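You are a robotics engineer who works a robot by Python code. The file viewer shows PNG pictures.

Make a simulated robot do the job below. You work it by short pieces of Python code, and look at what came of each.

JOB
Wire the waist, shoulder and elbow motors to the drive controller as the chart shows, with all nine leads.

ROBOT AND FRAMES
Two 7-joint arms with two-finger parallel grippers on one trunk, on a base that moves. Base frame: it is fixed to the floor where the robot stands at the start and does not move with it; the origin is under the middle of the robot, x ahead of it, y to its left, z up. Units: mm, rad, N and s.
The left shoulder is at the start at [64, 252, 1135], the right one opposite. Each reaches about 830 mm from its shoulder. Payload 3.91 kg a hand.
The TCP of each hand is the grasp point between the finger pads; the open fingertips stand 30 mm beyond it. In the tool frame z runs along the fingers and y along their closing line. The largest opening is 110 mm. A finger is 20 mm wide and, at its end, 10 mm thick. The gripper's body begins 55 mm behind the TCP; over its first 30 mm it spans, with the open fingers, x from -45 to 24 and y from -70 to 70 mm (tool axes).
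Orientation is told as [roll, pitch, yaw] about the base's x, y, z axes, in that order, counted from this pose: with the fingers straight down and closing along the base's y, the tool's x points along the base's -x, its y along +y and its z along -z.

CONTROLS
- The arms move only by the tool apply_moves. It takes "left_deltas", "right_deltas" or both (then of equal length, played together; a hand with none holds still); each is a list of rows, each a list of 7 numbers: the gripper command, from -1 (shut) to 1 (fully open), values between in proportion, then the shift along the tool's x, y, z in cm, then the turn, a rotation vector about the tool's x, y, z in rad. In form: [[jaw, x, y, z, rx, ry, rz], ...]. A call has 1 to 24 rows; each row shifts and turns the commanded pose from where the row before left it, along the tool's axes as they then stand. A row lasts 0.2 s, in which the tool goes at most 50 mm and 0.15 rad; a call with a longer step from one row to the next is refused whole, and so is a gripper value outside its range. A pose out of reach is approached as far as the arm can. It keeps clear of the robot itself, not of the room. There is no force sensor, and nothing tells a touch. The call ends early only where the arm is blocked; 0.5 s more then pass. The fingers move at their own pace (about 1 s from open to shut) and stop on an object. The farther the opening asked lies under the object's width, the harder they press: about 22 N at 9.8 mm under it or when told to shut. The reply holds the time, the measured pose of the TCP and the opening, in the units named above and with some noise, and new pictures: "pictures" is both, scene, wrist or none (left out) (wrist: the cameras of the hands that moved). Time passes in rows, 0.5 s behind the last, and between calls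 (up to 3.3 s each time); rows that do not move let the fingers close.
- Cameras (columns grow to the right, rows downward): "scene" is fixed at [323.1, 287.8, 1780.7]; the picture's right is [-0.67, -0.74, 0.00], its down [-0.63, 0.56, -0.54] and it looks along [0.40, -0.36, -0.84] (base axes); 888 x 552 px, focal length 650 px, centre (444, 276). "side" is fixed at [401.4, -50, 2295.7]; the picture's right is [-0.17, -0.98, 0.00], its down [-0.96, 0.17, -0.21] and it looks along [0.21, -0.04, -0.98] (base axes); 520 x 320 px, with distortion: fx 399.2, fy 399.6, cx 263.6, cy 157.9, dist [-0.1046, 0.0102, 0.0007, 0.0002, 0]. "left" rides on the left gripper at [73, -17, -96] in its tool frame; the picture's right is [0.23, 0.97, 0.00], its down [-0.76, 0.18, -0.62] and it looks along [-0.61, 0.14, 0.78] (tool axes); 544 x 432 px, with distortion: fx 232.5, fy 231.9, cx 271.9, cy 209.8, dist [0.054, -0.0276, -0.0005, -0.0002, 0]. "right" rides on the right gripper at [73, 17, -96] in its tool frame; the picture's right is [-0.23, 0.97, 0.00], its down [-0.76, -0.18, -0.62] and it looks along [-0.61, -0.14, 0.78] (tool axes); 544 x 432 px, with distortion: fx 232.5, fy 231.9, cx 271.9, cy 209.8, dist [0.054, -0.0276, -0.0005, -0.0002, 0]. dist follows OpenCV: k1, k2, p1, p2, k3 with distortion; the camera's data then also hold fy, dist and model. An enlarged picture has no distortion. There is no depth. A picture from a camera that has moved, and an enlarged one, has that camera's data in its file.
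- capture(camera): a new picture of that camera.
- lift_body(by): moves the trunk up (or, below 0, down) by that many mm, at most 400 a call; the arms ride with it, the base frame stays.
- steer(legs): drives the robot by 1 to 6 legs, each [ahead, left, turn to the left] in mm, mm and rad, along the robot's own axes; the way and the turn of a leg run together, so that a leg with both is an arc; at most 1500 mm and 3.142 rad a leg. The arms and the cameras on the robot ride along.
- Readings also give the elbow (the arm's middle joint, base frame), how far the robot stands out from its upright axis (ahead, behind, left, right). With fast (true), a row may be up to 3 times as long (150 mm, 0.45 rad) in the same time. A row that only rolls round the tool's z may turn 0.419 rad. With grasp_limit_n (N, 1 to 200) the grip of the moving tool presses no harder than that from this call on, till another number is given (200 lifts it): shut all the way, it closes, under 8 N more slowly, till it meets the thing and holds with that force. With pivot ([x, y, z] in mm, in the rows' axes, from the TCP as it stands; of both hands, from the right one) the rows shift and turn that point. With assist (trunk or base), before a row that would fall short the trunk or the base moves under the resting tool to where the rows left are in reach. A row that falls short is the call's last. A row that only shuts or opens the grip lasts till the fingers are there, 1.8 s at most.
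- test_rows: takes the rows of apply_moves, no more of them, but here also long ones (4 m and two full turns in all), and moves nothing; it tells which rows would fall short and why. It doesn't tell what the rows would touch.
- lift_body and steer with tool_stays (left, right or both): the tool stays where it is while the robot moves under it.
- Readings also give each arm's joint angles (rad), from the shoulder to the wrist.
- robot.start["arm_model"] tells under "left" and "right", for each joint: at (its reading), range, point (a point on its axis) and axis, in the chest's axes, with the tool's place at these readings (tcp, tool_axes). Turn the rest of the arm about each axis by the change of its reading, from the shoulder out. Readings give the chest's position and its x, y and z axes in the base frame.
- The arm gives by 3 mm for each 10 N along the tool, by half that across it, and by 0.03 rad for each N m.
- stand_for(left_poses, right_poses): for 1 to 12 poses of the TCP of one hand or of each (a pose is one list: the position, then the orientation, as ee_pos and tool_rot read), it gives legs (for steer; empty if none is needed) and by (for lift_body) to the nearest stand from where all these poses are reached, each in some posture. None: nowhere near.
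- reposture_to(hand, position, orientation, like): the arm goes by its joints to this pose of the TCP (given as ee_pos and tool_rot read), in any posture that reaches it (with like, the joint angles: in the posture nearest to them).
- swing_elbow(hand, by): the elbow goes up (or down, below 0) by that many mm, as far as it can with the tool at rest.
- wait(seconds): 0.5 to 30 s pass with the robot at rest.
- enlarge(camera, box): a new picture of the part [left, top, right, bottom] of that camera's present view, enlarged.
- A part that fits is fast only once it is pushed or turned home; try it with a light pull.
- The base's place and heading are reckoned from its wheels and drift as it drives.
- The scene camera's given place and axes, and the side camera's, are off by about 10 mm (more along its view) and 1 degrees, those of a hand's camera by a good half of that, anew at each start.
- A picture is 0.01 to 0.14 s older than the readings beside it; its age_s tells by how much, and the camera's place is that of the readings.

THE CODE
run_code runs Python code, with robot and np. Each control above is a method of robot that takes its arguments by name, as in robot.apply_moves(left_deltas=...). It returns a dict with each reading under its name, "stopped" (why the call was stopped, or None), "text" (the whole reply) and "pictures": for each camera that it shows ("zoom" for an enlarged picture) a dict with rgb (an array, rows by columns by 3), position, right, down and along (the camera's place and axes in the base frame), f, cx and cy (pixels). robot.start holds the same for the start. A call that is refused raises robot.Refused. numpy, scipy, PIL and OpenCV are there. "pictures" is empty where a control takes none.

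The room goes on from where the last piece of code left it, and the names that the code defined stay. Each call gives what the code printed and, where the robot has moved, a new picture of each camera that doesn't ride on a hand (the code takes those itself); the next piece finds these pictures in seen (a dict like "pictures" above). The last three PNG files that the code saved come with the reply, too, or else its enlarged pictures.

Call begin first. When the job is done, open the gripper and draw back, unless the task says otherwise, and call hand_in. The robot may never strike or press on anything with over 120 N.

Request:
begin()

```text
The code runs in /workdir/runs/start0.
clock: 0.0
left_ee_pos: [276.5, 113.2, 1182.8]
left_tool_rot: [-0.001, -0.003, 0.001]
left_width: 109.9
left_joint angles: [2.402, 0.513, -1.058, 2.192, -0.88, 1.892, -1.26]
left_elbow: [341.4, 392.3, 1252.1]
right_ee_pos: [373.8, -217.7, 1099.0]
right_tool_rot: [0.0, 0.0, 0.001]
right_width: 110.1
right_joint angles: [2.035, 0.846, -1.019, 2.19, -1.234, 2.011, -1.723]
right_elbow: [303.3, -485.7, 1150.1]
trunk travel left (down, up): [-399.0, 116.0]
robot x, y, heading: [0.2, 1.2, 0.004]
stands out: [420.0, 291.0, 466.0, 559.0]
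chest position: [47.0, 0.1, 1144.2]
chest axes: [[0.8917, 0.0, -0.4526], [0.0, 1.0, 0.0], [0.4526, 0.0, 0.8917]]
at 0 s; pictures: scene, side
```

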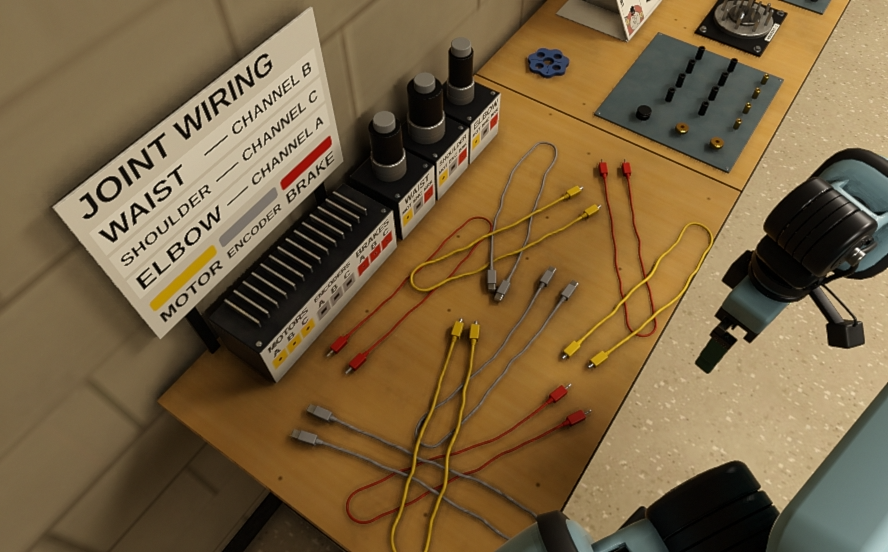

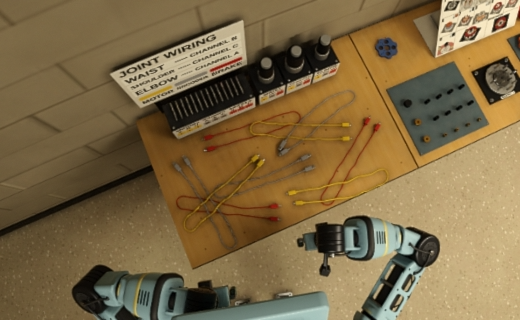

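```python
import os, json
from PIL import Image
print(robot.start.keys())
print(robot.start['arm_model'])
def save(p,name):
    Image.fromarray(np.asarray(p['rgb']).astype(np.uint8)).save(name)
for b,n in [([200,170,420,390],'a'),([340,20,520,250],'b')]:
    r=robot.enlarge(camera='scene',box=b)
    z=r['pictures']['zoom']; print({k:v for k,v in z.items() if k!='rgb'}, z['rgb'].shape)
    save(z,n+'.png')
print(r['text'])
print({k:v for k,v in robot.start['pictures']['scene'].items() if k!='rgb'})
```

```text
dict_keys(['stopped', 'text', 'clock', 'left_ee_pos', 'left_tool_rot', 'left_width', 'left_joint angles', 'left_elbow', 'right_ee_pos', 'right_tool_rot', 'right_width', 'right_joint angles', 'right_elbow', 'trunk travel left (down, up)', 'robot x, y, heading', 'stands out', 'chest position', 'chest axes', 'pictures', 'arm_model'])
{'left': {'at': [2.40227, 0.51243, -1.05767, 2.19144, -0.87895, 1.89264, -1.25995], 'range': [[-1.15192, 2.96706], [-0.40143, 2.56563], [-2.56563, 2.56563], [0.03491, 2.51327], [-2.86234, 2.86234], [-2.00713, 2.00713], [-3.00197, 3.00197]], 'point': [[20.0, 182.0, 0.0], [20.0, 252.0, 0.0], [78.6, 301.0, 64.3], [213.2, 392.4, 233.7], [186.6, 302.4, 275.6], [102.6, 113.8, 307.2], [127.5, 113.7, 258.2]], 'axis': [[0.0, -1.0, 0.0], [-0.7389, 0.0, 0.6738], [-0.5872, -0.4904, -0.644], [0.8059, -0.4279, -0.4091], [0.4025, 0.9028, -0.1514], [0.8485, -0.3058, 0.4319], [-0.4533, 0.0013, 0.8914]], 'slides': [False, False, False, False, False, False, False], 'tcp': [188.7, 113.6, 137.9], 'tool_axes': [[-0.8914, 0.0, -0.4533], [0.0005, 1.0, -0.0011], [0.4533, -0.0013, -0.8914]]}, 'right': {'at': [2.03505, 0.84579, -1.01997, 2.19056, -1.23412, 2.00992, -1.72177], 'range': [[-1.15192, 2.96706], [-0.40143, 2.56563], [-2.56563, 2.56563], [0.03491, 2.51327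], [-2.86234, 2.86234], [-2.00713, 2.00713], [-3.00197, 3.00197]], 'point': [[20.0, -182.0, 0.0], [20.0, -252.0, 0.0], [79.2, -326.7, 29.6], [227.4, -484.1, 121.4], [240.8, -404.6, 185.2], [226.0, -217.7, 277.3], [250.9, -217.7, 228.2]], 'axis': [[0.0, -1.0, 0.0], [0.4477, 0.0, -0.8942], [0.593, -0.7485, 0.2969], [-0.7318, -0.3471, 0.5865], [-0.071, 0.8947, 0.441], [-0.8815, 0.1506, -0.4475], [0.4527, 0.0002, -0.8917]], 'slides': [False, False, False, False, False, False, False], 'tcp': [312.0, -217.7, 107.9], 'tool_axes': [[-0.8917, 0.0002, -0.4527], [0.0001, 1.0, 0.0002], [0.4527, 0.0002, -0.8917]]}}
{'position': array([ 323.1,  287.8, 1780.7]), 'right': array([-0.6703, -0.7421,  0.    ]), 'down': array([-0.6251,  0.5646, -0.539 ]), 'along': array([ 0.3999, -0.3613, -0.8423]), 'f': 1629.9, 'cx': 780.2, 'cy': 266.0, 'age_s': 0.11} (552, 888, 3)
{'position': array([ 323.1,  287.8, 1780.7]), 'right': array([-0.6703, -0.7421,  0.    ]), 'down': array([-0.6251,  0.5646, -0.539 ]), 'along': array([ 0.3999, -0.3613, -0.8423]), 'f': 1559.0, 'cx': 477.6, 'cy': 614.4, 'age_s': 0.11} (552, 888, 3)
2.40 times; it has an f, cx and cy of its own
{'position': array([ 323.1,  287.8, 1780.7]), 'right': array([-0.6703, -0.7421,  0.    ]), 'down': array([-0.6251,  0.5646, -0.539 ]), 'along': array([ 0.3999, -0.3613, -0.8423]), 'f': 649.6, 'cx': 444.0, 'cy': 276.0, 'age_s': 0.11}
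at 0 s; pictures: a.png, b.png
```

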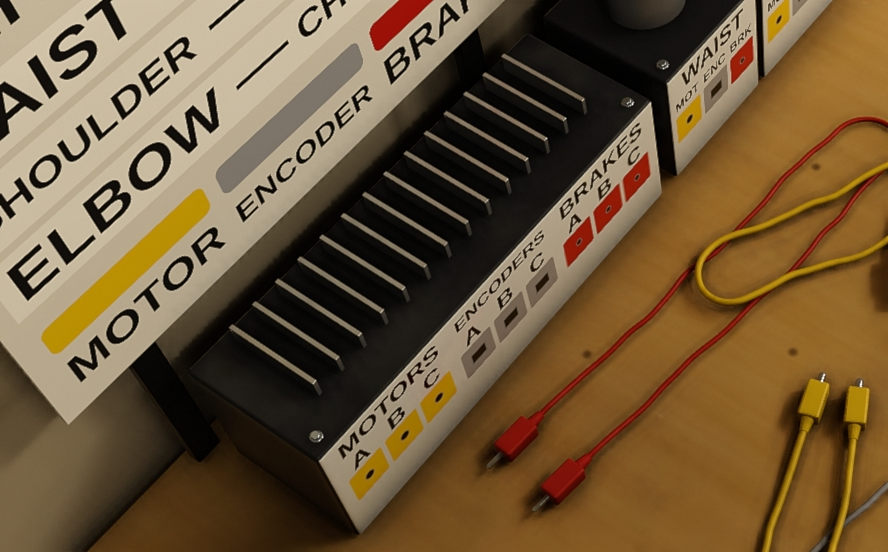

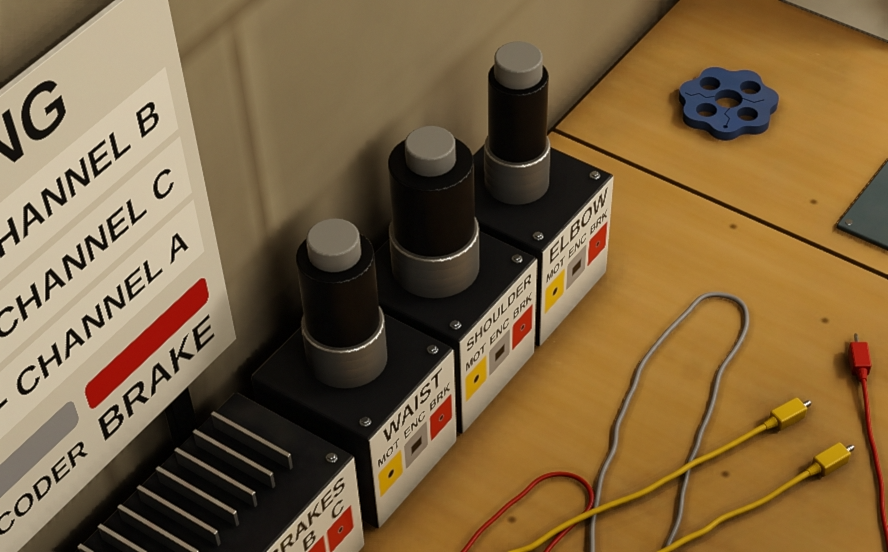

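```python
for b,n in [([400,130,720,330],'a'),([280,300,600,500],'b'),([460,240,610,335],'c')]:
    r=robot.enlarge(camera='scene',box=b)
    z=r['pictures']['zoom']; print({k:v for k,v in z.items() if k!='rgb'}, z['rgb'].shape)
    save(z,n+'.png')
```

```text
{'position': array([ 323.1,  287.8, 1780.7]), 'right': array([-0.6703, -0.7421,  0.    ]), 'down': array([-0.6251,  0.5646, -0.539 ]), 'along': array([ 0.3999, -0.3613, -0.8423]), 'f': 1792.9, 'cx': 123.8, 'cy': 403.0, 'age_s': 0.11} (552, 888, 3)
{'position': array([ 323.1,  287.8, 1780.7]), 'right': array([-0.6703, -0.7421,  0.    ]), 'down': array([-0.6251,  0.5646, -0.539 ]), 'along': array([ 0.3999, -0.3613, -0.8423]), 'f': 1792.9, 'cx': 455.0, 'cy': -66.2, 'age_s': 0.11} (552, 888, 3)
{'position': array([ 323.1,  287.8, 1780.7]), 'right': array([-0.6703, -0.7421,  0.    ]), 'down': array([-0.6251,  0.5646, -0.539 ]), 'along': array([ 0.3999, -0.3613, -0.8423]), 'f': 3774.5, 'cx': -84.8, 'cy': 209.2, 'age_s': 0.11} (552, 888, 3)
at 0 s; pictures: a.png, b.png, c.png
```

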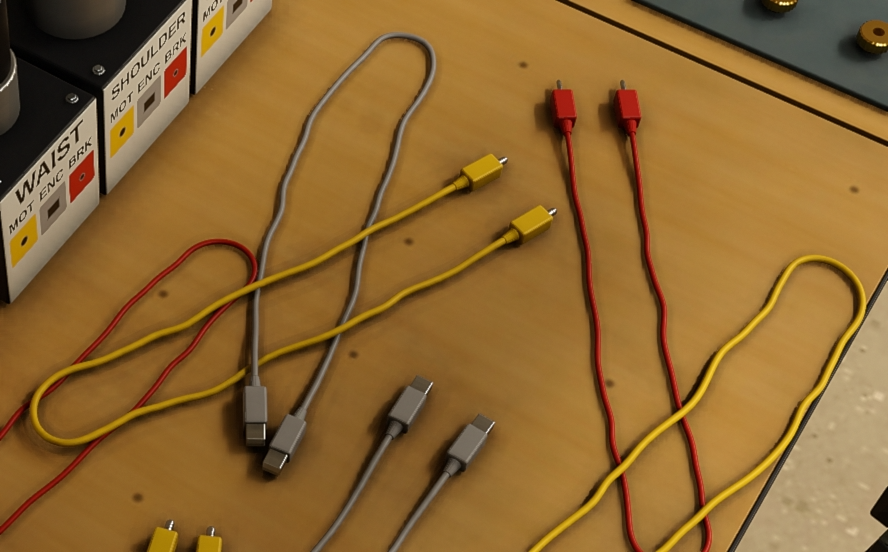

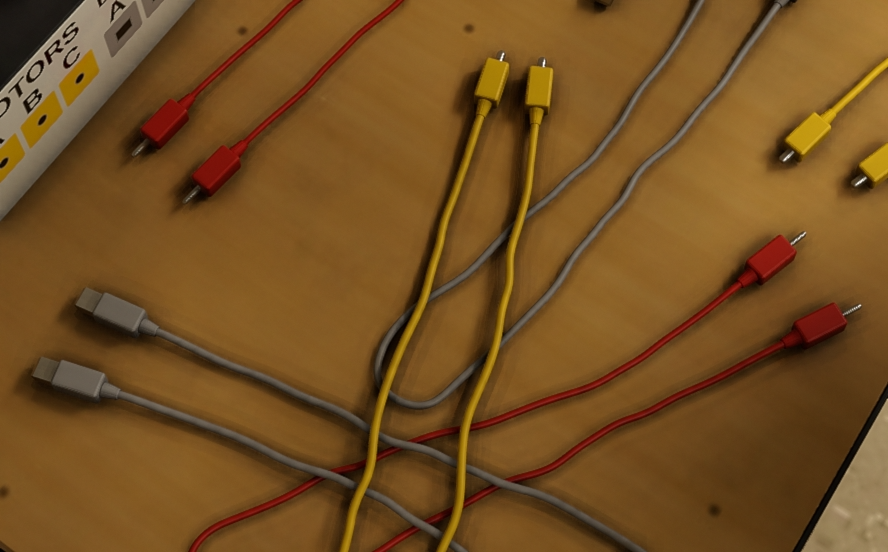

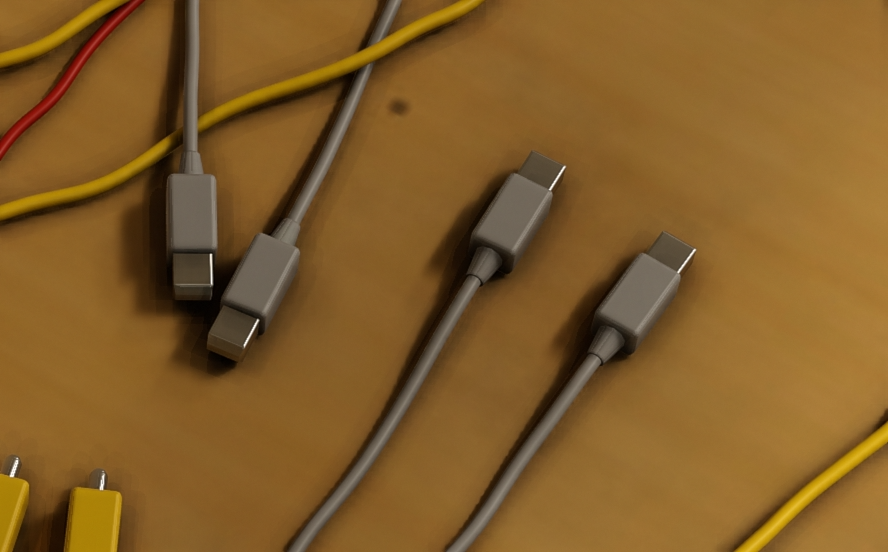

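```python
for c in ['left','right']:
    r=robot.capture(camera=c)
    z=r['pictures'][c]; print({k:v for k,v in z.items() if k!='rgb'}, z['rgb'].shape)
    save(z,c+'.png')
r=robot.enlarge(camera='side',box=[120,30,430,280])
z=r['pictures']['zoom']; print({k:v for k,v in z.items() if k!='rgb'}, z['rgb'].shape)
save(z,'c.png')
print({k:v for k,v in robot.start['pictures']['side'].items() if k!='rgb'})
```

```text
{'position': array([ 203.8,   97.6, 1277.6]), 'right': array([-0.228 ,  0.9736, -0.0017]), 'down': array([0.7609, 0.1793, 0.6236]), 'along': array([ 0.6075,  0.1408, -0.7818]), 'f': 232.5, 'cx': 271.9, 'cy': 209.8, 'fy': 231.9, 'dist': array([ 0.054 , -0.0276, -0.0005, -0.0002,  0.    ]), 'model': 'radial', 'age_s': 0.118} (432, 544, 3)
{'position': array([ 301.1, -201.1, 1194.5]), 'right': array([2.280e-01, 9.737e-01, 3.000e-04]), 'down': array([ 0.761 , -0.1784,  0.6237]), 'along': array([ 0.6074, -0.142 , -0.7816]), 'f': 232.5, 'cx': 271.9, 'cy': 209.8, 'fy': 231.9, 'dist': array([ 0.054 , -0.0276, -0.0005, -0.0002,  0.    ]), 'model': 'radial', 'age_s': 0.114} (432, 544, 3)
{'position': array([ 401.4,  -50. , 2295.7]), 'right': array([-0.1738, -0.9848,  0.    ]), 'down': array([-0.9631,  0.17  , -0.2088]), 'along': array([ 0.2057, -0.0363, -0.9779]), 'f': 498.0, 'cx': 244.9, 'cy': 164.4, 'age_s': 0.103} (321, 520, 3)
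{'position': array([ 401.4,  -50. , 2295.7]), 'right': array([-0.1738, -0.9848,  0.    ]), 'down': array([-0.9631,  0.17  , -0.2088]), 'along': array([ 0.2057, -0.0363, -0.9779]), 'f': 399.2, 'cx': 263.6, 'cy': 157.9, 'fy': 399.6, 'dist': array([-0.1046,  0.0102,  0.0007,  0.0002,  0.    ]), 'model': 'radial', 'age_s': 0.103}
at 0 s; pictures: left.png, right.png, c.png
```

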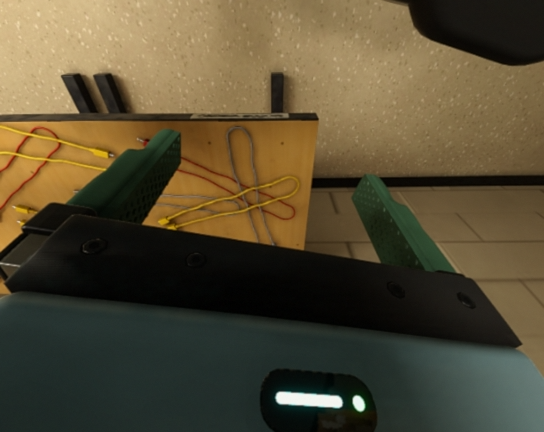

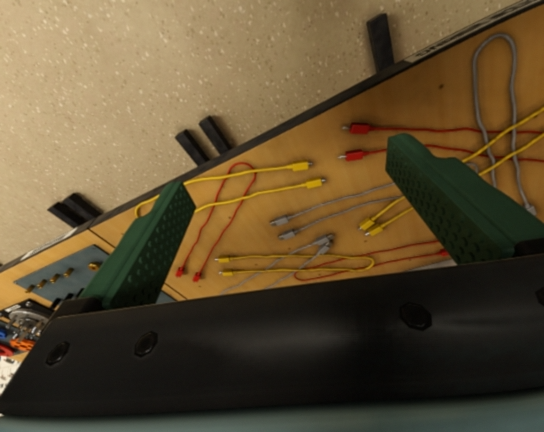

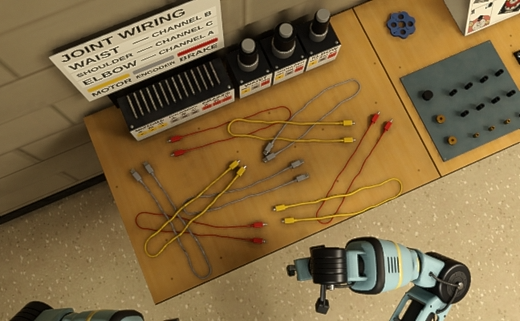

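```python
import cv2
from scipy.spatial.transform import Rotation as Ro
from scipy.optimize import least_squares
np.set_printoptions(precision=3,suppress=True,linewidth=160)
def Kd(c):
    K=np.array([[c['f'],0,c['cx']],[0,c.get('fy',c['f']),c['cy']],[0,0,1.]])
    d=np.array(c['dist'],float) if 'dist' in c and c['dist'] is not None else np.zeros(5)
    return K,d
def Rc(c):
    M=np.array([c['right'],c['down'],c['along']],float).T
    U,S,Vt=np.linalg.svd(M); return U@Vt
def ray(c,u,v):
    K,d=Kd(c)
    p=cv2.undistortPointsIter(np.array([[[u,v]]],float),K,d,None,None,(3,50,1e-9))[0,0]
    r=Rc(c)@np.array([p[0],p[1],1.]); return np.array(c['position'],float), r/np.linalg.norm(r)
def proj(c,P):
    K,d=Kd(c); P=np.atleast_2d(np.array(P,float))
    Q=(P-np.array(c['position']))@Rc(c)
    uv=cv2.projectPoints(Q,np.zeros(3),np.zeros(3),K,d)[0][:,0]
    return uv if len(uv)>1 else uv[0]
def onz(c,u,v,z):
    o,r=ray(c,u,v); return o+r*(z-o[2])/r[2]
def onplane(c,u,v,p0,n):
    o,r=ray(c,u,v); return o+r*((np.array(p0)-o)@n)/(r@n)
def tri(obs):
    A=np.zeros((3,3));b=np.zeros(3);rs=[]
    for c,u,v in obs:
        o,r=ray(c,u,v);M=np.eye(3)-np.outer(r,r);A+=M;b+=M@o;rs.append((o,M))
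    P=np.linalg.solve(A,b)
    return P,[round(float(np.linalg.norm(M@(P-o))),1) for o,M in rs]
S0=robot.start['pictures']['scene'];D0=robot.start['pictures']['side']
Rr=robot.capture(camera='right')['pictures']['right'];Ll=robot.capture(camera='left')['pictures']['left']
print(tri([(S0,557,393),(D0,273,206),(Rr,350,155)]))
print(tri([(S0,575,417),(D0,273,219),(Rr,361,128)]))
print(tri([(S0,557,393),(Rr,350,155)]))
print(tri([(S0,575,417),(Rr,361,128)]))
print(tri([(S0,603,169),(D0,366,121),(Rr,198,277)]))
print(tri([(S0,627,169),(D0,376,128),(Rr,181,271)]))
print(tri([(S0,160,402),(D0,138,119)]))
print(tri([(D0,193,268),(Ll,318,120)]))
```

```text
(array([ 512.856, -109.985,  809.699]), [13.8, 15.3, 2.9])
(array([464.334, -97.54 , 822.714]), [12.6, 15.8, 5.3])
(array([ 499.939, -110.21 ,  823.382]), [3.2, 3.2])
(array([452.791, -96.386, 834.953]), [2.6, 2.6])
(array([ 774.125, -522.596,  815.524]), [17.3, 13.5, 6.8])
(array([ 740.784, -555.629,  815.46 ]), [16.6, 12.7, 7.1])
(array([991.574, 379.158, 687.871]), [10.3, 10.3])
(array([352.617, 238.208, 719.051]), [3.4, 3.4])
at 0 s; pictures: none, as the robot has not moved
```

```python
for z in (760,800,830):
    print(z)
    for n,(u,v) in dict(backleft=(160,402),front1=(560,511),frontR=(741,190),backR=(476,75),ctrlL=(275,381),ctrlR=(396,246),elbR=(497,134)).items():
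        print(n,onz(S0,u,v,z))
    for n,(u,v) in dict(backleft=(138,119),frontL=(193,268),frontR=(417,168),backR=(349,35),ctrlL=(178,139),elbR=(335,76)).items():
        print(' side',n,onz(D0,u,v,z))
R0=np.diag([-1.,1,-1])
def rpy2R(r): return Ro.from_euler('xyz',r).as_matrix()@R0
def R2rpy(R): return Ro.from_matrix(R@R0).as_euler('xyz')
r=robot.wait(seconds=0.5)
print(r['text'])
```

```text
760
backleft [939.429 366.114 760.   ]
front1 [376.352   2.87  760.   ]
frontR [ 556.427 -738.694  760.   ]
backR [1169.731 -577.278  760.   ]
ctrlL [842.863 203.268 760.   ]
ctrlR [ 920.393 -127.428  760.   ]
elbR [1002.015 -480.382  760.   ]
 side backleft [972.373 367.864 760.   ]
 side frontL [354.737 227.421 760.   ]
 side frontR [ 578.194 -700.214  760.   ]
 side backR [1190.199 -560.352  760.   ]
 side ctrlL [859.808 216.367 760.   ]
 side elbR [1014.765 -459.014  760.   ]
800
backleft [915.276 363.045 800.   ]
front1 [374.265  14.036 800.   ]
frontR [ 547.283 -698.467  800.   ]
backR [1136.553 -543.377  800.   ]
ctrlL [822.494 206.58  800.   ]
ctrlR [ 896.985 -111.156  800.   ]
elbR [ 975.409 -450.278  800.   ]
 side backleft [957.501 356.98  800.   ]
 side frontL [355.952 220.195 800.   ]
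 side frontR [ 573.589 -683.278  800.   ]
 side backR [1169.653 -547.059  800.   ]
 side ctrlL [847.868 209.429 800.   ]
 side elbR [ 998.789 -448.36   800.   ]
830
backleft [897.161 360.743 830.   ]
front1 [372.7    22.411 830.   ]
frontR [ 540.426 -668.297  830.   ]
backR [1111.669 -517.951  830.   ]
ctrlL [807.217 209.065 830.   ]
ctrlR [879.43  -98.951 830.   ]
elbR [ 955.455 -427.7    830.   ]
 side backleft [946.347 348.817 830.   ]
 side frontL [356.864 214.775 830.   ]
 side frontR [ 570.136 -670.576  830.   ]
 side backR [1154.244 -537.089  830.   ]
 side ctrlL [838.913 204.226 830.   ]
 side elbR [ 986.807 -440.37   830.   ]
clock: 0.5
left_ee_pos: [276.5, 113.3, 1182.7]
left_tool_rot: [-0.001, -0.004, 0.001]
left_width: 109.9
left_joint angles: [2.402, 0.513, -1.058, 2.192, -0.88, 1.892, -1.26]
left_elbow: [341.4, 392.3, 1252.1]
right_ee_pos: [373.8, -217.7, 1099.0]
right_tool_rot: [0.0, 0.0, 0.001]
right_width: 110.1
right_joint angles: [2.035, 0.846, -1.019, 2.19, -1.234, 2.011, -1.721]
right_elbow: [303.3, -485.7, 1150.1]
trunk travel left (down, up): [-399.0, 116.0]
robot x, y, heading: [0.2, 1.2, 0.004]
stands out: [420.0, 291.0, 466.0, 559.0]
chest position: [47.0, 0.1, 1144.2]
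chest axes: [[0.8917, 0.0, -0.4526], [0.0, 1.0, 0.0], [0.4526, 0.0, 0.8917]]
at 1 s; pictures: scene, side
```

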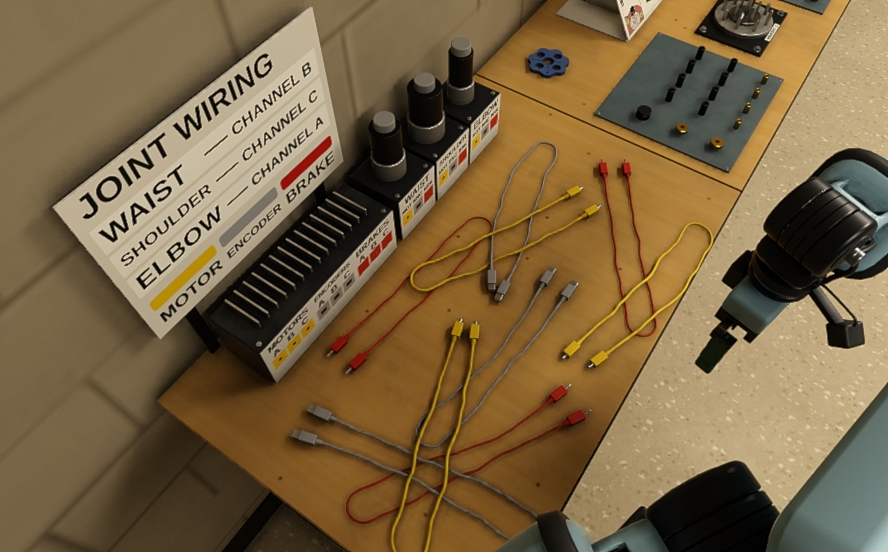

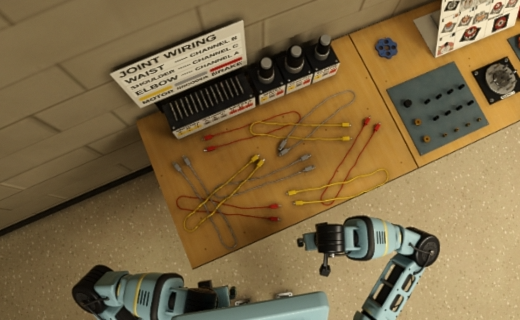

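```python
ST={'last':r}
JAW={'left':1.0,'right':1.0}
def upd(r): ST['last']=r; return r
def pose(h,r=None):
    r=r or ST['last']; return np.array(r[h+'_ee_pos'],float), rpy2R(r[h+'_tool_rot'])
def mkrows(p0,Ra,p1,Rb,jaw,smax=40,amax=0.14,nmin=1):
    rv=Ro.from_matrix(Ra.T@Rb).as_rotvec()
    n=int(max(nmin,np.ceil(np.linalg.norm(p1-p0)/smax),np.ceil(np.linalg.norm(rv)/amax)))
    rows=[];R=Ra.copy();dR=Ro.from_rotvec(rv/n).as_matrix()
    for i in range(n):
        d=R.T@((p1-p0)/n)/10
        rows.append([float(jaw),*map(float,d),*map(float,rv/n)]);R=R@dR
    return rows
def send(h,rows,**kw):
    r=None
    for i in range(0,len(rows),24):
        r=upd(robot.apply_moves(**{h+'_deltas':rows[i:i+24]},pictures='none',**kw))
        if r['stopped']: print('STOPPED',r['stopped']); break
    return r
def goto(h,p1,Rb=None,jaw=None,smax=40,amax=0.14,**kw):
    if jaw is not None: JAW[h]=jaw
    p0,Ra=pose(h)
    if Rb is None: Rb=Ra
    r=send(h,mkrows(p0,Ra,np.array(p1,float),Rb,JAW[h],smax,amax),**kw)
    return r
def rep(h):
    r=ST['last'];print(h,r[h+'_ee_pos'],r[h+'_tool_rot'],r[h+'_width'],r[h+'_joint angles'],'t',r['clock'])
def cap(c,name=None):
    z=robot.capture(camera=c)['pictures'][c]
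    if name: save(z,name)
    return z
def zoom(c,box,name=None):
    z=robot.enlarge(camera=c,box=[float(b) for b in box])['pictures']['zoom']
    if name: save(z,name)
    return z
TH=0.235
r=goto('right',[520,-220,1050],rpy2R([0,-0.3,TH]))
print(r['text'])
v1=cap('right','a.png')
```

```text
clock: 1.8
left_ee_pos: [276.6, 113.4, 1182.9]
left_tool_rot: [-0.001, -0.004, 0.001]
left_width: 109.9
left_joint angles: [2.402, 0.513, -1.058, 2.192, -0.88, 1.894, -1.26]
left_elbow: [341.4, 392.3, 1252.1]
right_ee_pos: [521.9, -220.2, 1049.6]
right_tool_rot: [-0.001, -0.294, 0.235]
right_width: 110.1
right_joint angles: [2.061, 0.85, -1.302, 1.93, -1.679, 1.635, -2.318]
right_elbow: [307.8, -482.3, 1147.6]
right joints allow a turn about the tool's z of: [5.411, -0.698]
trunk travel left (down, up): [-399.0, 116.0]
robot x, y, heading: [0.2, 1.2, 0.004]
stands out: [553.0, 291.0, 466.0, 555.0]
chest position: [47.0, 0.2, 1144.4]
chest axes: [[0.8918, -0.0001, -0.4524], [0.0, 1.0, -0.0001], [0.4524, 0.0001, 0.8918]]
at 2 s; pictures: scene, side, a.png
```

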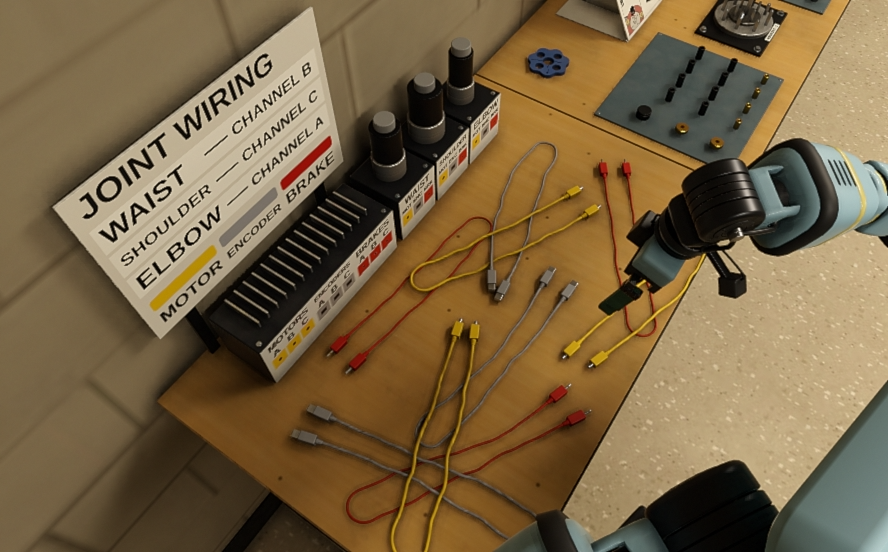

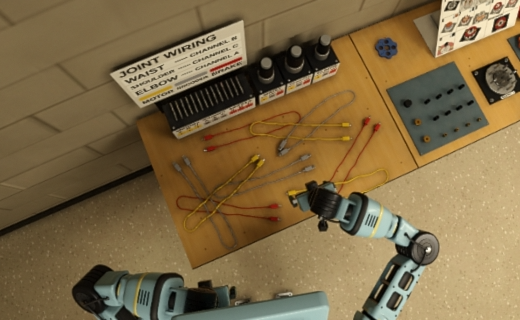

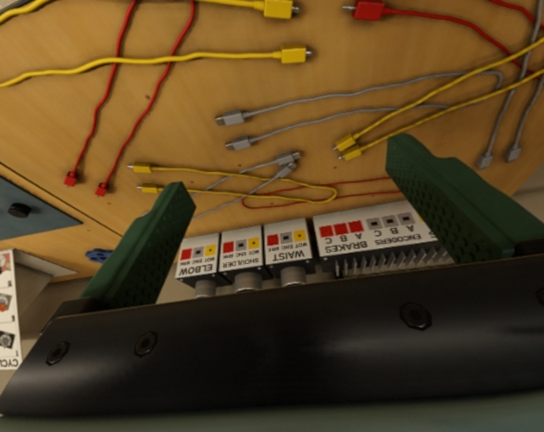

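```python
z1=zoom('right',[170,195,320,300],'a.png')
z2=zoom('right',[305,190,445,290],'b.png')
z3=zoom('right',[200,0,400,170],'c.png')
print(z1['rgb'].shape,z1['f'],z2['f'],z3['f'])
print({k:v for k,v in z1.items() if k!='rgb'})
print({k:v for k,v in v1.items() if k!='rgb'})
```

```text
(435, 544, 3) 849.4 925.7 611.4
{'position': array([ 421.5, -227.6, 1120.4]), 'right': array([-0.017,  0.998,  0.063]), 'down': array([ 0.573, -0.042,  0.818]), 'along': array([ 0.819,  0.05 , -0.572]), 'f': 849.4, 'cx': 368.5, 'cy': 80.7, 'age_s': 0.103}
{'position': array([ 421.5, -227.6, 1120.4]), 'right': array([-0.017,  0.998,  0.063]), 'down': array([ 0.573, -0.042,  0.818]), 'along': array([ 0.819,  0.05 , -0.572]), 'f': 232.5, 'cx': 271.9, 'cy': 209.8, 'fy': 231.9, 'dist': array([ 0.054, -0.028, -0.001, -0.   ,  0.   ]), 'model': 'radial', 'age_s': 0.103}
at 2 s; pictures: a.png, b.png, c.png
```

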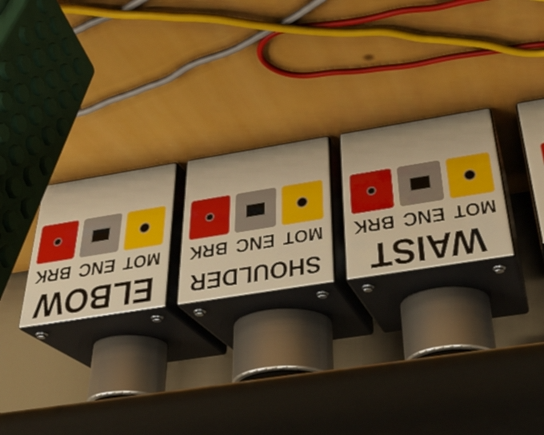

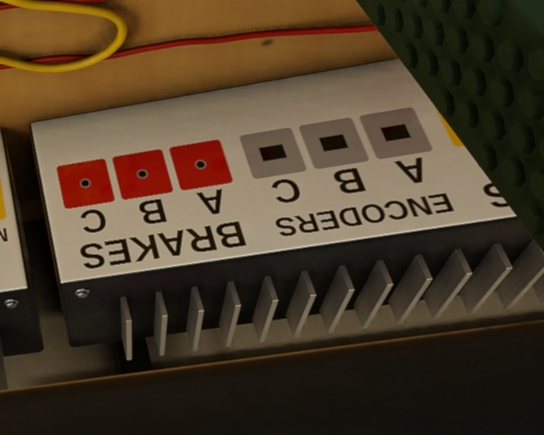

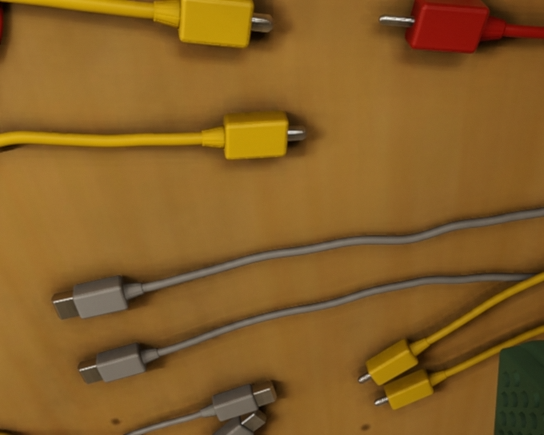

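```python
VIEWS=[]
def view(h,name=None):
    r=upd(robot.capture(camera=h)); z=r['pictures'][h]
    if name: save(z,name)
    return z
r=robot.capture(camera='right'); print(r.keys(), r['text'])
r=goto('right',[520,-220,1050],rpy2R([0,0.5,TH+0.3]))
rep('right')
v2=cap('right','a.png')
print(robot.stand_for(right_poses=[[830,150,850,0,-0.3,TH],[940,-400,850,0,-0.3,TH]]))
```

```text
dict_keys(['stopped', 'text', 'taken', 'pictures']) taken
right [518.3, -220.0, 1050.5] [0.004, 0.499, 0.537] 110.1 [2.313, 0.471, -1.801, 1.312, -1.157, 2.016, -2.838] t 3.6
{'stopped': None, 'text': 'legs: [[225.0, -150.0, 0.0], [0.0, 0.0, 1.047]]\nby: 0.0', 'legs': [[225.0, -150.0, 0.0], [0.0, 0.0, 1.047]], 'by': 0.0, 'pictures': {}}
at 4 s; pictures: scene, side, a.png
```

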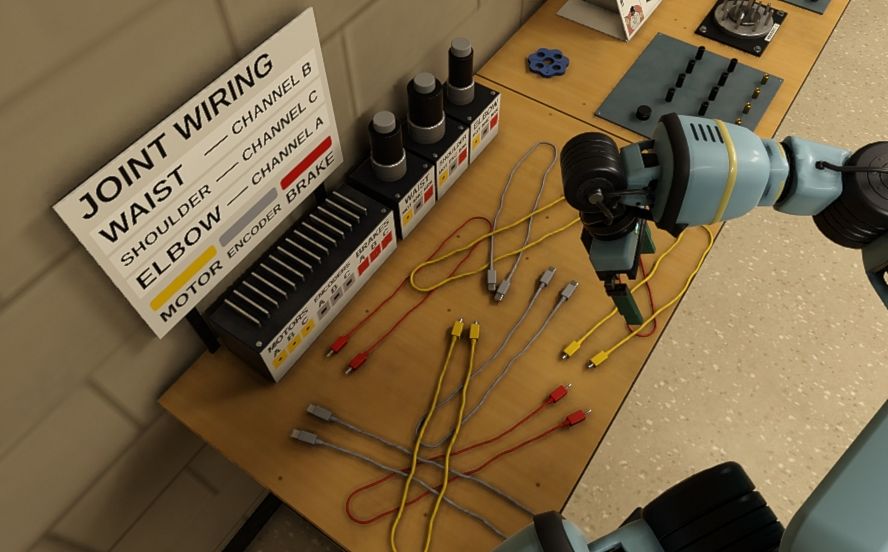

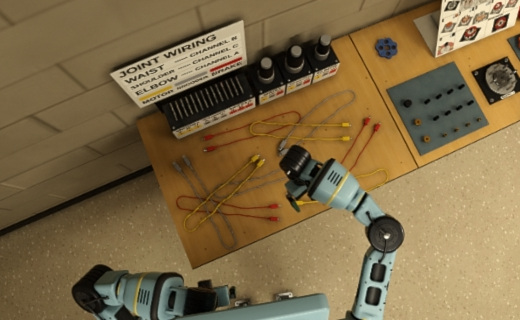

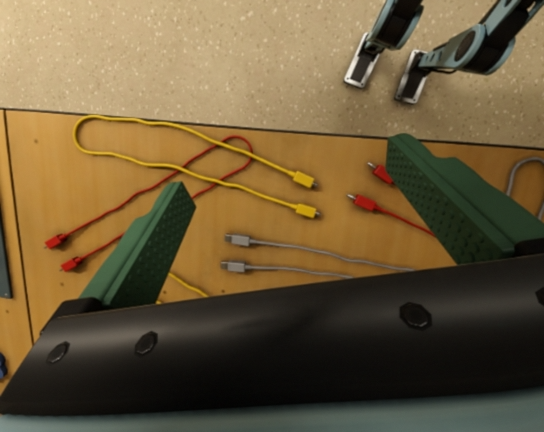

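```python
print(tri([(v2,304,180),(v1,278,8),(Rr,302,165)]))
print(tri([(v2,305,210),(v1,293,55),(Rr,315,183)]))
print(tri([(v2,239,241),(v1,233,118),(Rr,282,221)]))
print(tri([(v2,236,267),(v1,241,144),(Rr,288,234)]))
print(tri([(v2,58,242),(v1,72,178),(Rr,181,271)]))
print(tri([(v2,73,264),(v1,103,189),(Rr,198,277)]))
ZT=800
for u,v in [(32,122),(402,60)]: print(onz(z2,u,v,ZT))
for u,v in [(50,185),(178,163),(340,135),(490,110)]: print(onz(z1,u,v,ZT))
for u,v in [(5,110),(390,137)]: print(onz(v2,u,v,ZT))
for u,v in [(352,86),(404,102)]: print(onz(v2,u,v,0))
```

```text
(array([ 508.651, -197.047,  807.05 ]), [2.2, 5.4, 4.6])
(array([ 552.271, -178.194,  807.308]), [2.5, 5.1, 4.7])
(array([ 642.584, -262.095,  796.785]), [3.5, 6.1, 5.3])
(array([ 695.239, -255.424,  789.141]), [1.2, 3.5, 3.0])
(array([ 756.681, -566.363,  802.071]), [5.4, 5.8, 5.7])
(array([ 784.993, -527.913,  806.873]), [5.1, 5.6, 5.1])
[915.381 -94.197 800.   ]
[864.356 125.177 800.   ]
[1001.623 -441.072  800.   ]
[ 977.277 -340.312  800.   ]
[ 947.81  -219.257  800.   ]
[ 923.202 -113.025  800.   ]
[ 567.645 -702.946  800.   ]
[ 412.952 -103.478  800.   ]
[  88.339 -105.13     0.   ]
[ 84.828 132.797   0.   ]
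at 4 s; pictures: none, as the robot has not moved
```

```python
r=goto('right',[400,-220,1100],rpy2R([0,-0.1,0.3]))
r=upd(robot.steer(legs=[[0,0,0.234],[0,-330,0],[175,0,0]]))
print(r['text'])
```

```text
clock: 10.9
left_ee_pos: [495.7, -112.3, 1182.6]
left_tool_rot: [-0.001, -0.001, 0.229]
left_width: 109.9
left_joint angles: [2.367, 0.515, -1.061, 2.208, -0.899, 1.887, -1.258]
left_elbow: [498.1, 173.5, 1260.5]
right_ee_pos: [690.6, -410.0, 1099.3]
right_tool_rot: [-0.004, -0.104, 0.529]
right_width: 110.1
right_joint angles: [2.559, 0.944, -1.695, 2.178, -1.227, 1.588, -2.213]
right_elbow: [615.7, -718.1, 1252.8]
trunk travel left (down, up): [-407.0, 108.0]
robot x, y, heading: [254.4, -287.9, 0.227]
stands out: [440.0, 289.0, 467.0, 571.0]
chest position: [296.4, -275.6, 1152.6]
chest axes: [[0.8746, 0.2039, -0.44], [-0.227, 0.9739, -0.0001], [0.4285, 0.1, 0.898]]
at 11 s; pictures: scene, side
```

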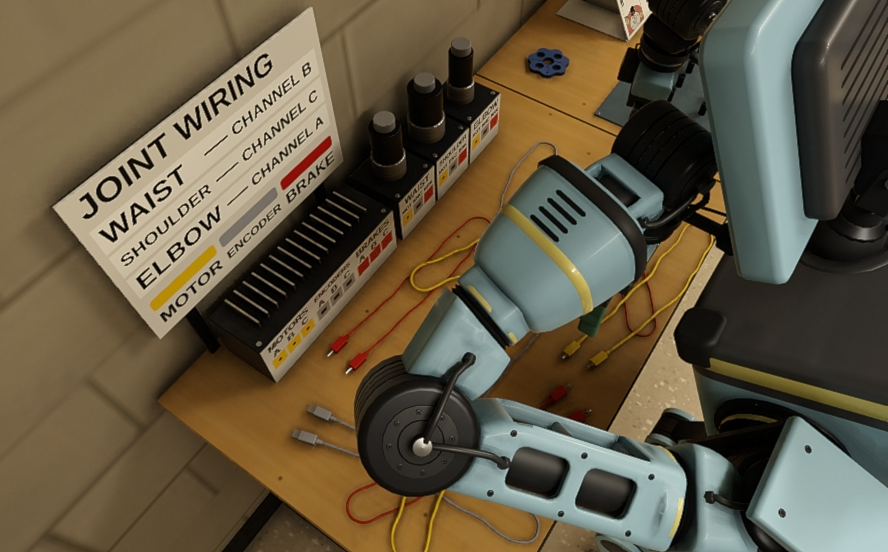

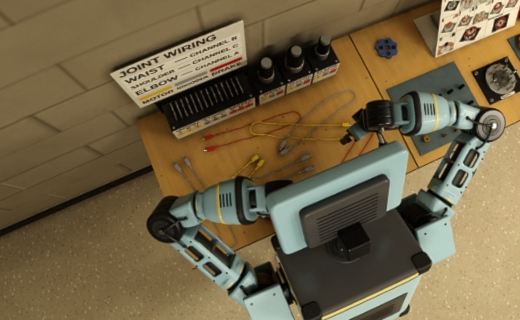

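```python
np.set_printoptions(precision=4)
for i in range(3):
    z=cap('right'); print(z['position'],z['right'],z['along'])
    r=upd(robot.wait(seconds=0.5)); print(r['right_ee_pos'],r['right_tool_rot'],r['right_width'])
np.set_printoptions(precision=3)
TH=0.238
RT=Ro.from_euler('z',TH).as_matrix()
def W(X,Y,Z): return RT@np.array([X,Y,Z],float)
def T(p): return np.array(p,float)@RT
def RR(yaw=0,tilt=0,roll=0): return rpy2R([roll,-tilt,TH+yaw])
print(T(r['right_ee_pos']),T(r['left_ee_pos']),T([254.4,-287.9,0]))
r=goto('right',W(720,-500,960),RR(0,0.3))
rep('right')
v=cap('right','a.png')
```

```text
[ 612.4 -436.3 1186.5] [-0.2947  0.9554  0.0216] [ 0.6644  0.221  -0.7139]
[692.4, -409.1, 1098.0] [-0.004, -0.104, 0.529] 110.1
[ 611.9 -437.1 1187. ] [-0.2952  0.9552  0.0212] [ 0.6651  0.2214 -0.7132]
[692.5, -409.1, 1098.0] [-0.004, -0.104, 0.529] 110.1
[ 612.  -437.1 1186.9] [-0.2952  0.9552  0.0212] [ 0.665   0.2213 -0.7133]
[692.5, -409.1, 1098.0] [-0.004, -0.104, 0.529] 110.1
[ 576.53  -560.831 1098.   ] [ 457.463 -226.64  1183.   ] [ 179.354 -339.762    0.   ]
right [818.0, -316.3, 960.8] [0.001, -0.296, 0.237] 110.1 [2.281, 0.635, -1.85, 1.85, -1.707, 1.281, -1.909] t 14.2
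at 14 s; pictures: scene, side, a.png
```

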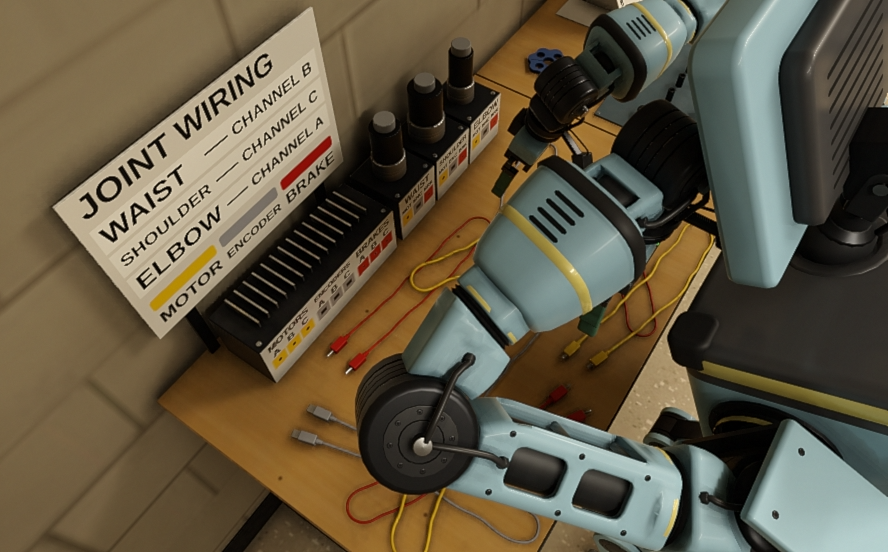

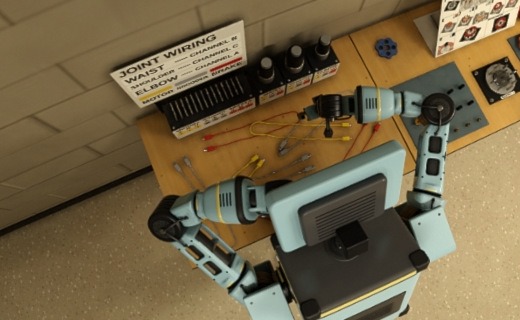

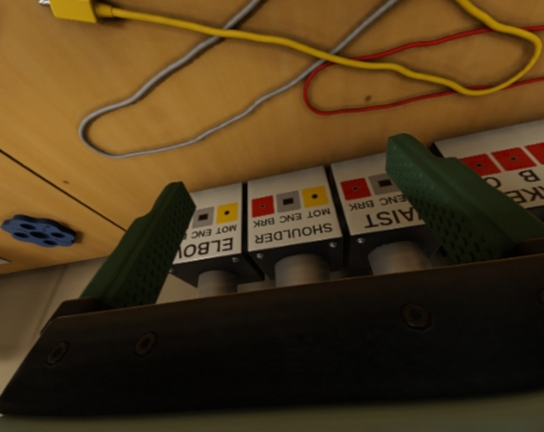

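```python
import time
t=time.time()
z=zoom('right',[245,170,336,242],'a.png'); print(time.time()-t, z['f'])
for u,vv in [(262,206),(288,201),(315,196),(227,212),(203,216),(355,188),(383,183),(479,163),(511,157)]:
    print(T(onplane(v,u,vv,W(869,0,0),RT[:,0])))
print(np.array(v['position']),T(v['position']))
```

```text
1.435014247894287 1393.4
[ 869.    -540.129  848.365]
[ 869.    -504.765  848.127]
[ 869.    -469.345  848.21 ]
[ 869.    -589.491  847.504]
[ 869.    -624.51   846.715]
[ 869.    -419.176  847.445]
[ 869.    -386.07   847.858]
[ 869.    -280.156  845.133]
[ 869.    -247.182  845.199]
[ 719.7 -323.5 1030.7] [ 623.145 -484.057 1030.7  ]
at 14 s; pictures: a.png
```

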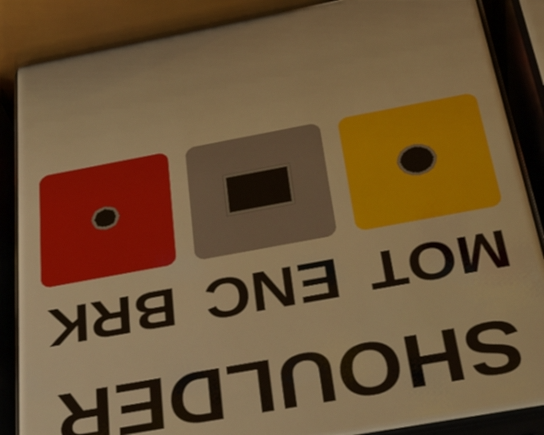

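```python
SOCK={}
for m,y in (('W',-350),('S',-469.5),('E',-589.5)):
    for k,c in enumerate('ygr'): SOCK[m+c]=np.array([869,y-35*k,847.])
for j,c in enumerate('ygr'):
    for k,ch in enumerate('ABC'): SOCK[ch+c]=np.array([869,-210+(2-j)*112-35*k,847.])
CAL={'left':np.zeros(6),'right':np.zeros(6)}
def corr(c,h,cal=None):
    cal=CAL[h] if cal is None else cal
    R=Rc(c); d=dict(c); R2=R@Ro.from_rotvec(cal[3:]).as_matrix()
    d['position']=np.array(c['position'],float)+R@cal[:3]
    d['right'],d['down'],d['along']=R2.T
    return d
def projv(c,P):
    P=np.asarray(P,float); Q=(P-np.array(c['position']))@Rc(c)
    x=Q[...,0]/Q[...,2];y=Q[...,1]/Q[...,2]
    K,d=Kd(c); r2=x*x+y*y; g=1+d[0]*r2+d[1]*r2*r2
    xx=x*g+2*d[2]*x*y+d[3]*(r2+2*x*x); yy=y*g+d[2]*(r2+2*y*y)+2*d[3]*x*y
    return np.stack([K[0,0]*xx+K[0,2],K[1,1]*yy+K[1,2]],-1)
def rectify(c,p0,ex,ey,w,h,s):
    # image of plane patch centred on p0 (world), ex right, ey down, size w x h mm, s px/mm
    xs=(np.arange(int(w*s))-(int(w*s)-1)/2)/s; ys=(np.arange(int(h*s))-(int(h*s)-1)/2)/s
    P=p0+xs[None,:,None]*ex+ys[:,None,None]*ey
    uv=projv(c,P).astype(np.float32)+PXO
    im=cv2.remap(np.asarray(c['rgb']).astype(np.uint8),uv[...,0],uv[...,1],cv2.INTER_LINEAR,borderValue=(0,0,255))
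    return im,P
PXO=np.float32(-0.5)
def zoomat(h,c,pts,margin=1.15,minw=91,name=None):
    uv=projv(corr(c,h),np.array(pts)); lo=uv.min(0);hi=uv.max(0);m=(lo+hi)/2
    w=max((hi[0]-lo[0])*margin,(hi[1]-lo[1])*margin*544/432,minw); w=min(w,540); hh=w*432/544
    x0=np.clip(m[0]-w/2,0,544-w);y0=np.clip(m[1]-hh/2,0,432-hh)
    return zoom(h,[x0,y0,x0+w,y0+hh],name)
AREA={'y':42,'r':18,'g':140}
def findhole(zc,name,s=8,R=22,dbg=None):
    im,P=rectify(zc,W(*SOCK[name]),-RT[:,1],np.array([0,0,-1.]),2*R,2*R,s)
    col=name[1]; f=im.astype(float)
    ch=cv2.GaussianBlur(f[...,0],(0,0),1.0)
    best=None
    for thr in (30,40,50,60,75):
        n,lab,st,ce=cv2.connectedComponentsWithStats((ch<thr).astype(np.uint8))
        for i in range(1,n):
            a=st[i,4]/s/s
            if not(0.45*AREA[col]<a<1.6*AREA[col]): continue
            x,y,w,h=st[i,:4]
            if x<3*s or y<3*s or x+w>im.shape[1]-3*s or y+h>im.shape[0]-3*s: continue
            if st[i,4]/(w*h)<0.68 or not 0.7<w/h<1.8: continue
            m=(lab==i).astype(np.uint8)
            ring=(cv2.dilate(m,cv2.getStructuringElement(2,(7*s+1,)*2))>0)&~(cv2.dilate(m,cv2.getStructuringElement(2,(4*s+1,)*2))>0)
            cr=np.median(f[ring],0)
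            if ch[ring].min()<0.7*cr[0]: continue
            g,b=cr[1]/cr[0],cr[2]/cr[0]
            kind='r' if g<0.4 else ('y' if b<0.3 else 'g')
            if kind!=col: continue
            inner=np.median(ch[m>0]); t=(inner+cr[0])/2
            m2=((ch<t)&(cv2.dilate(m,np.ones((2*s+1,)*2))>0)).astype(np.uint8)
            n2,l2,s2,c2=cv2.connectedComponentsWithStats(m2); k=1+np.argmax(s2[1:,4])
            cx,cy=c2[k]; d=np.hypot(cx-R*s,cy-R*s)
            if best is None or d<best[0]-2: best=(d,cx,cy,s2[k,2]/s,s2[k,3]/s)
    if dbg is not None:
        o=im.copy()
        if best: cv2.drawMarker(o,(int(round(best[1])),int(round(best[2]))),(0,255,0),0,20)
        dbg.append(cv2.resize(o,(176,176)))
    if best is None: return None
    p=P[0,0]+best[1]/s*(-RT[:,1])+best[2]/s*np.array([0,0,-1.])
    return p,best[3:]
GROUPS={'W':['Wy','Wg','Wr'],'S':['Sy','Sg','Sr'],'E':['Ey','Eg','Er'],'y':['Ay','By','Cy'],'g':['Ag','Bg','Cg'],'r':['Ar','Br','Cr']}
OBS=[]
def mosaic(ims,ncol=6,name='a.png'):
    h=max(i.shape[0] for i in ims);w=max(i.shape[1] for i in ims)
    nr=(len(ims)+ncol-1)//ncol; M=np.zeros((nr*h,min(ncol,len(ims))*w,3),np.uint8)
    for k,i in enumerate(ims): M[k//ncol*h:k//ncol*h+i.shape[0],k%ncol*w:k%ncol*w+i.shape[1]]=i
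    Image.fromarray(M).save(name)
def survey(h,groups=None,dbg=None,store=True):
    c=cap(h); out={}
    for g,names in GROUPS.items():
        if groups and g not in groups: continue
        cc=corr(c,h); Pw=np.array([W(*SOCK[n]) for n in names])
        Q=(Pw-cc['position'])@Rc(cc)
        if (Q[:,2]<30).any() or (np.abs(Q[:,0]/Q[:,2])>1.15).all(): continue
        uv=projv(cc,Pw)
        ok=[n for n,q,qq in zip(names,uv,Q) if 15<q[0]<529 and 10<q[1]<300 and abs(qq[0]/qq[2])<1.3]
        if not ok: continue
        pts=[W(*(SOCK[n]+[0,dy,dz])) for n in ok for dy in(-18,18) for dz in (-18,18)]
        z=zoomat(h,c,pts,1.05); zc=corr(z,h)
        for n in ok:
            f=findhole(zc,n,dbg=dbg)
            if f:
                q=projv(zc,f[0]); xy=(q-[z['cx'],z['cy']])/z['f']
                if store: OBS.append((h,n,{k:z[k] for k in('position','right','down','along')},xy))
                out[n]=(T(f[0]).round(1).tolist(),np.round(f[1],1).tolist())
    return out
dbg=[];o=survey('right',dbg=dbg);mosaic(dbg)
for k in o: print(k,o[k])
```

```text
Wr ([869.0, -419.1, 848.5], [5.0, 4.8])
Sy ([869.0, -469.8, 848.6], [7.5, 7.2])
Sg ([869.0, -504.6, 848.7], [13.8, 9.4])
Sr ([869.0, -539.3, 848.7], [5.0, 4.8])
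Ey ([869.0, -589.6, 848.7], [7.4, 7.2])
Eg ([869.0, -624.0, 848.7], [13.5, 9.5])
Br ([869.0, -246.4, 848.2], [5.1, 4.8])
Cr ([869.0, -281.8, 848.2], [5.1, 4.9])
at 14 s; pictures: a.png
```

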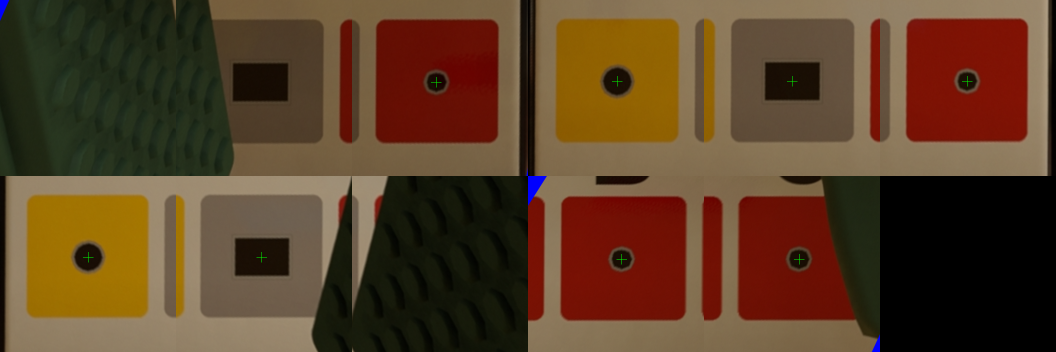

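```python
r=goto('left',W(470,-50,1150),RR(0,0.1)); rep('left')
def settle(t=0.5): return upd(robot.wait(seconds=t))
def runviews(h,L):
    for X,Y,Z,yaw,tilt,roll in L:
        r=goto(h,W(X,Y,Z),RR(yaw,tilt,roll)); settle()
        p,R=pose(h); print('at',T(p),np.round(Ro.from_matrix(RR(yaw,tilt,roll).T@R).as_rotvec(),3),ST['last'][h+'_joint angles'])
        if r['stopped']: break
        o=survey(h); print({k:v[0] for k,v in o.items()})
runviews('right',[(790,-620,900,0,0.3,0),(770,-560,920,0.5,0.3,0),(780,-450,910,-0.4,0.4,0),(790,-385,900,0,0.15,0),(650,-420,950,0.2,0.6,0)])
```

```text
left [468.4, 61.7, 1150.3] [0.0, -0.097, 0.232] 109.9 [2.398, 1.211, -1.094, 2.389, -0.948, 1.965, -1.81] t 15.8
at [ 789.933 -618.571  900.8  ] [-0.001  0.002 -0.002] [2.136, 0.768, -1.885, 1.557, -1.721, 1.119, -2.304]
{'Sr': [869.0, -531.3, 849.4], 'Ey': [869.0, -583.1, 849.6], 'Eg': [869.0, -618.5, 849.7], 'Er': [869.0, -653.9, 849.8]}
at [ 771.336 -560.345  919.7  ] [ 0.002 -0.002  0.001] [2.185, 0.744, -1.866, 1.639, -1.6, 1.086, -2.737]
{'Wy': [869.0, -341.5, 846.7], 'Wg': [869.0, -377.8, 846.7], 'Wr': [869.0, -414.0, 846.8], 'Sy': [869.0, -466.4, 846.9], 'Sg': [869.0, -502.3, 847.0], 'Sr': [869.0, -538.2, 847.0], 'Ey': [869.0, -590.0, 847.1], 'Er': [869.0, -660.9, 847.2]}
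at [ 779.032 -450.153  909.   ] [ 0.001 -0.     0.   ] [2.183, 0.344, -1.902, 1.539, -1.845, 1.307, -1.482]
{'Wy': [869.0, -350.2, 851.5], 'Wr': [869.0, -420.3, 851.5], 'Sy': [869.0, -471.0, 851.6], 'Sg': [869.0, -505.6, 851.6], 'Sr': [869.0, -540.2, 851.6], 'Ey': [869.0, -590.1, 851.8], 'Eg': [869.0, -624.3, 851.8]}
at [ 790.004 -385.415  900.   ] [-0.002  0.002  0.   ] [2.094, 0.183, -1.789, 1.211, -1.581, 1.309, -2.108]
{'Wy': [869.0, -356.3, 850.2], 'Wg': [869.0, -391.7, 850.3], 'Wr': [869.0, -426.9, 850.3], 'Sy': [869.0, -477.8, 850.4], 'Ey': [869.0, -597.8, 850.6], 'Eg': [869.0, -632.2, 850.7], 'Er': [869.0, -666.6, 850.7], 'Cr': [869.0, -288.6, 850.0]}
at [ 648.788 -419.071  950.3  ] [-0.001 -0.004  0.003] [2.283, 0.534, -1.895, 2.225, -2.164, 1.267, -1.506]
{'Wy': [869.0, -354.0, 847.2], 'Wg': [869.0, -388.7, 847.3], 'Wr': [869.0, -423.4, 847.3], 'Sy': [869.0, -473.7, 847.4], 'Sg': [869.0, -508.2, 847.4], 'Ey': [869.0, -592.5, 847.7], 'Eg': [869.0, -626.7, 847.7], 'Er': [869.0, -660.9, 847.8], 'By': [869.0, -25.5, 846.3], 'Cy': [869.0, -61.0, 846.4], 'Br': [869.0, -252.4, 846.9], 'Cr': [869.0, -287.4, 847.0]}
at 25 s; pictures: scene, side, 076_zoom.png, 077_zoom.png, 078_zoom.png
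```

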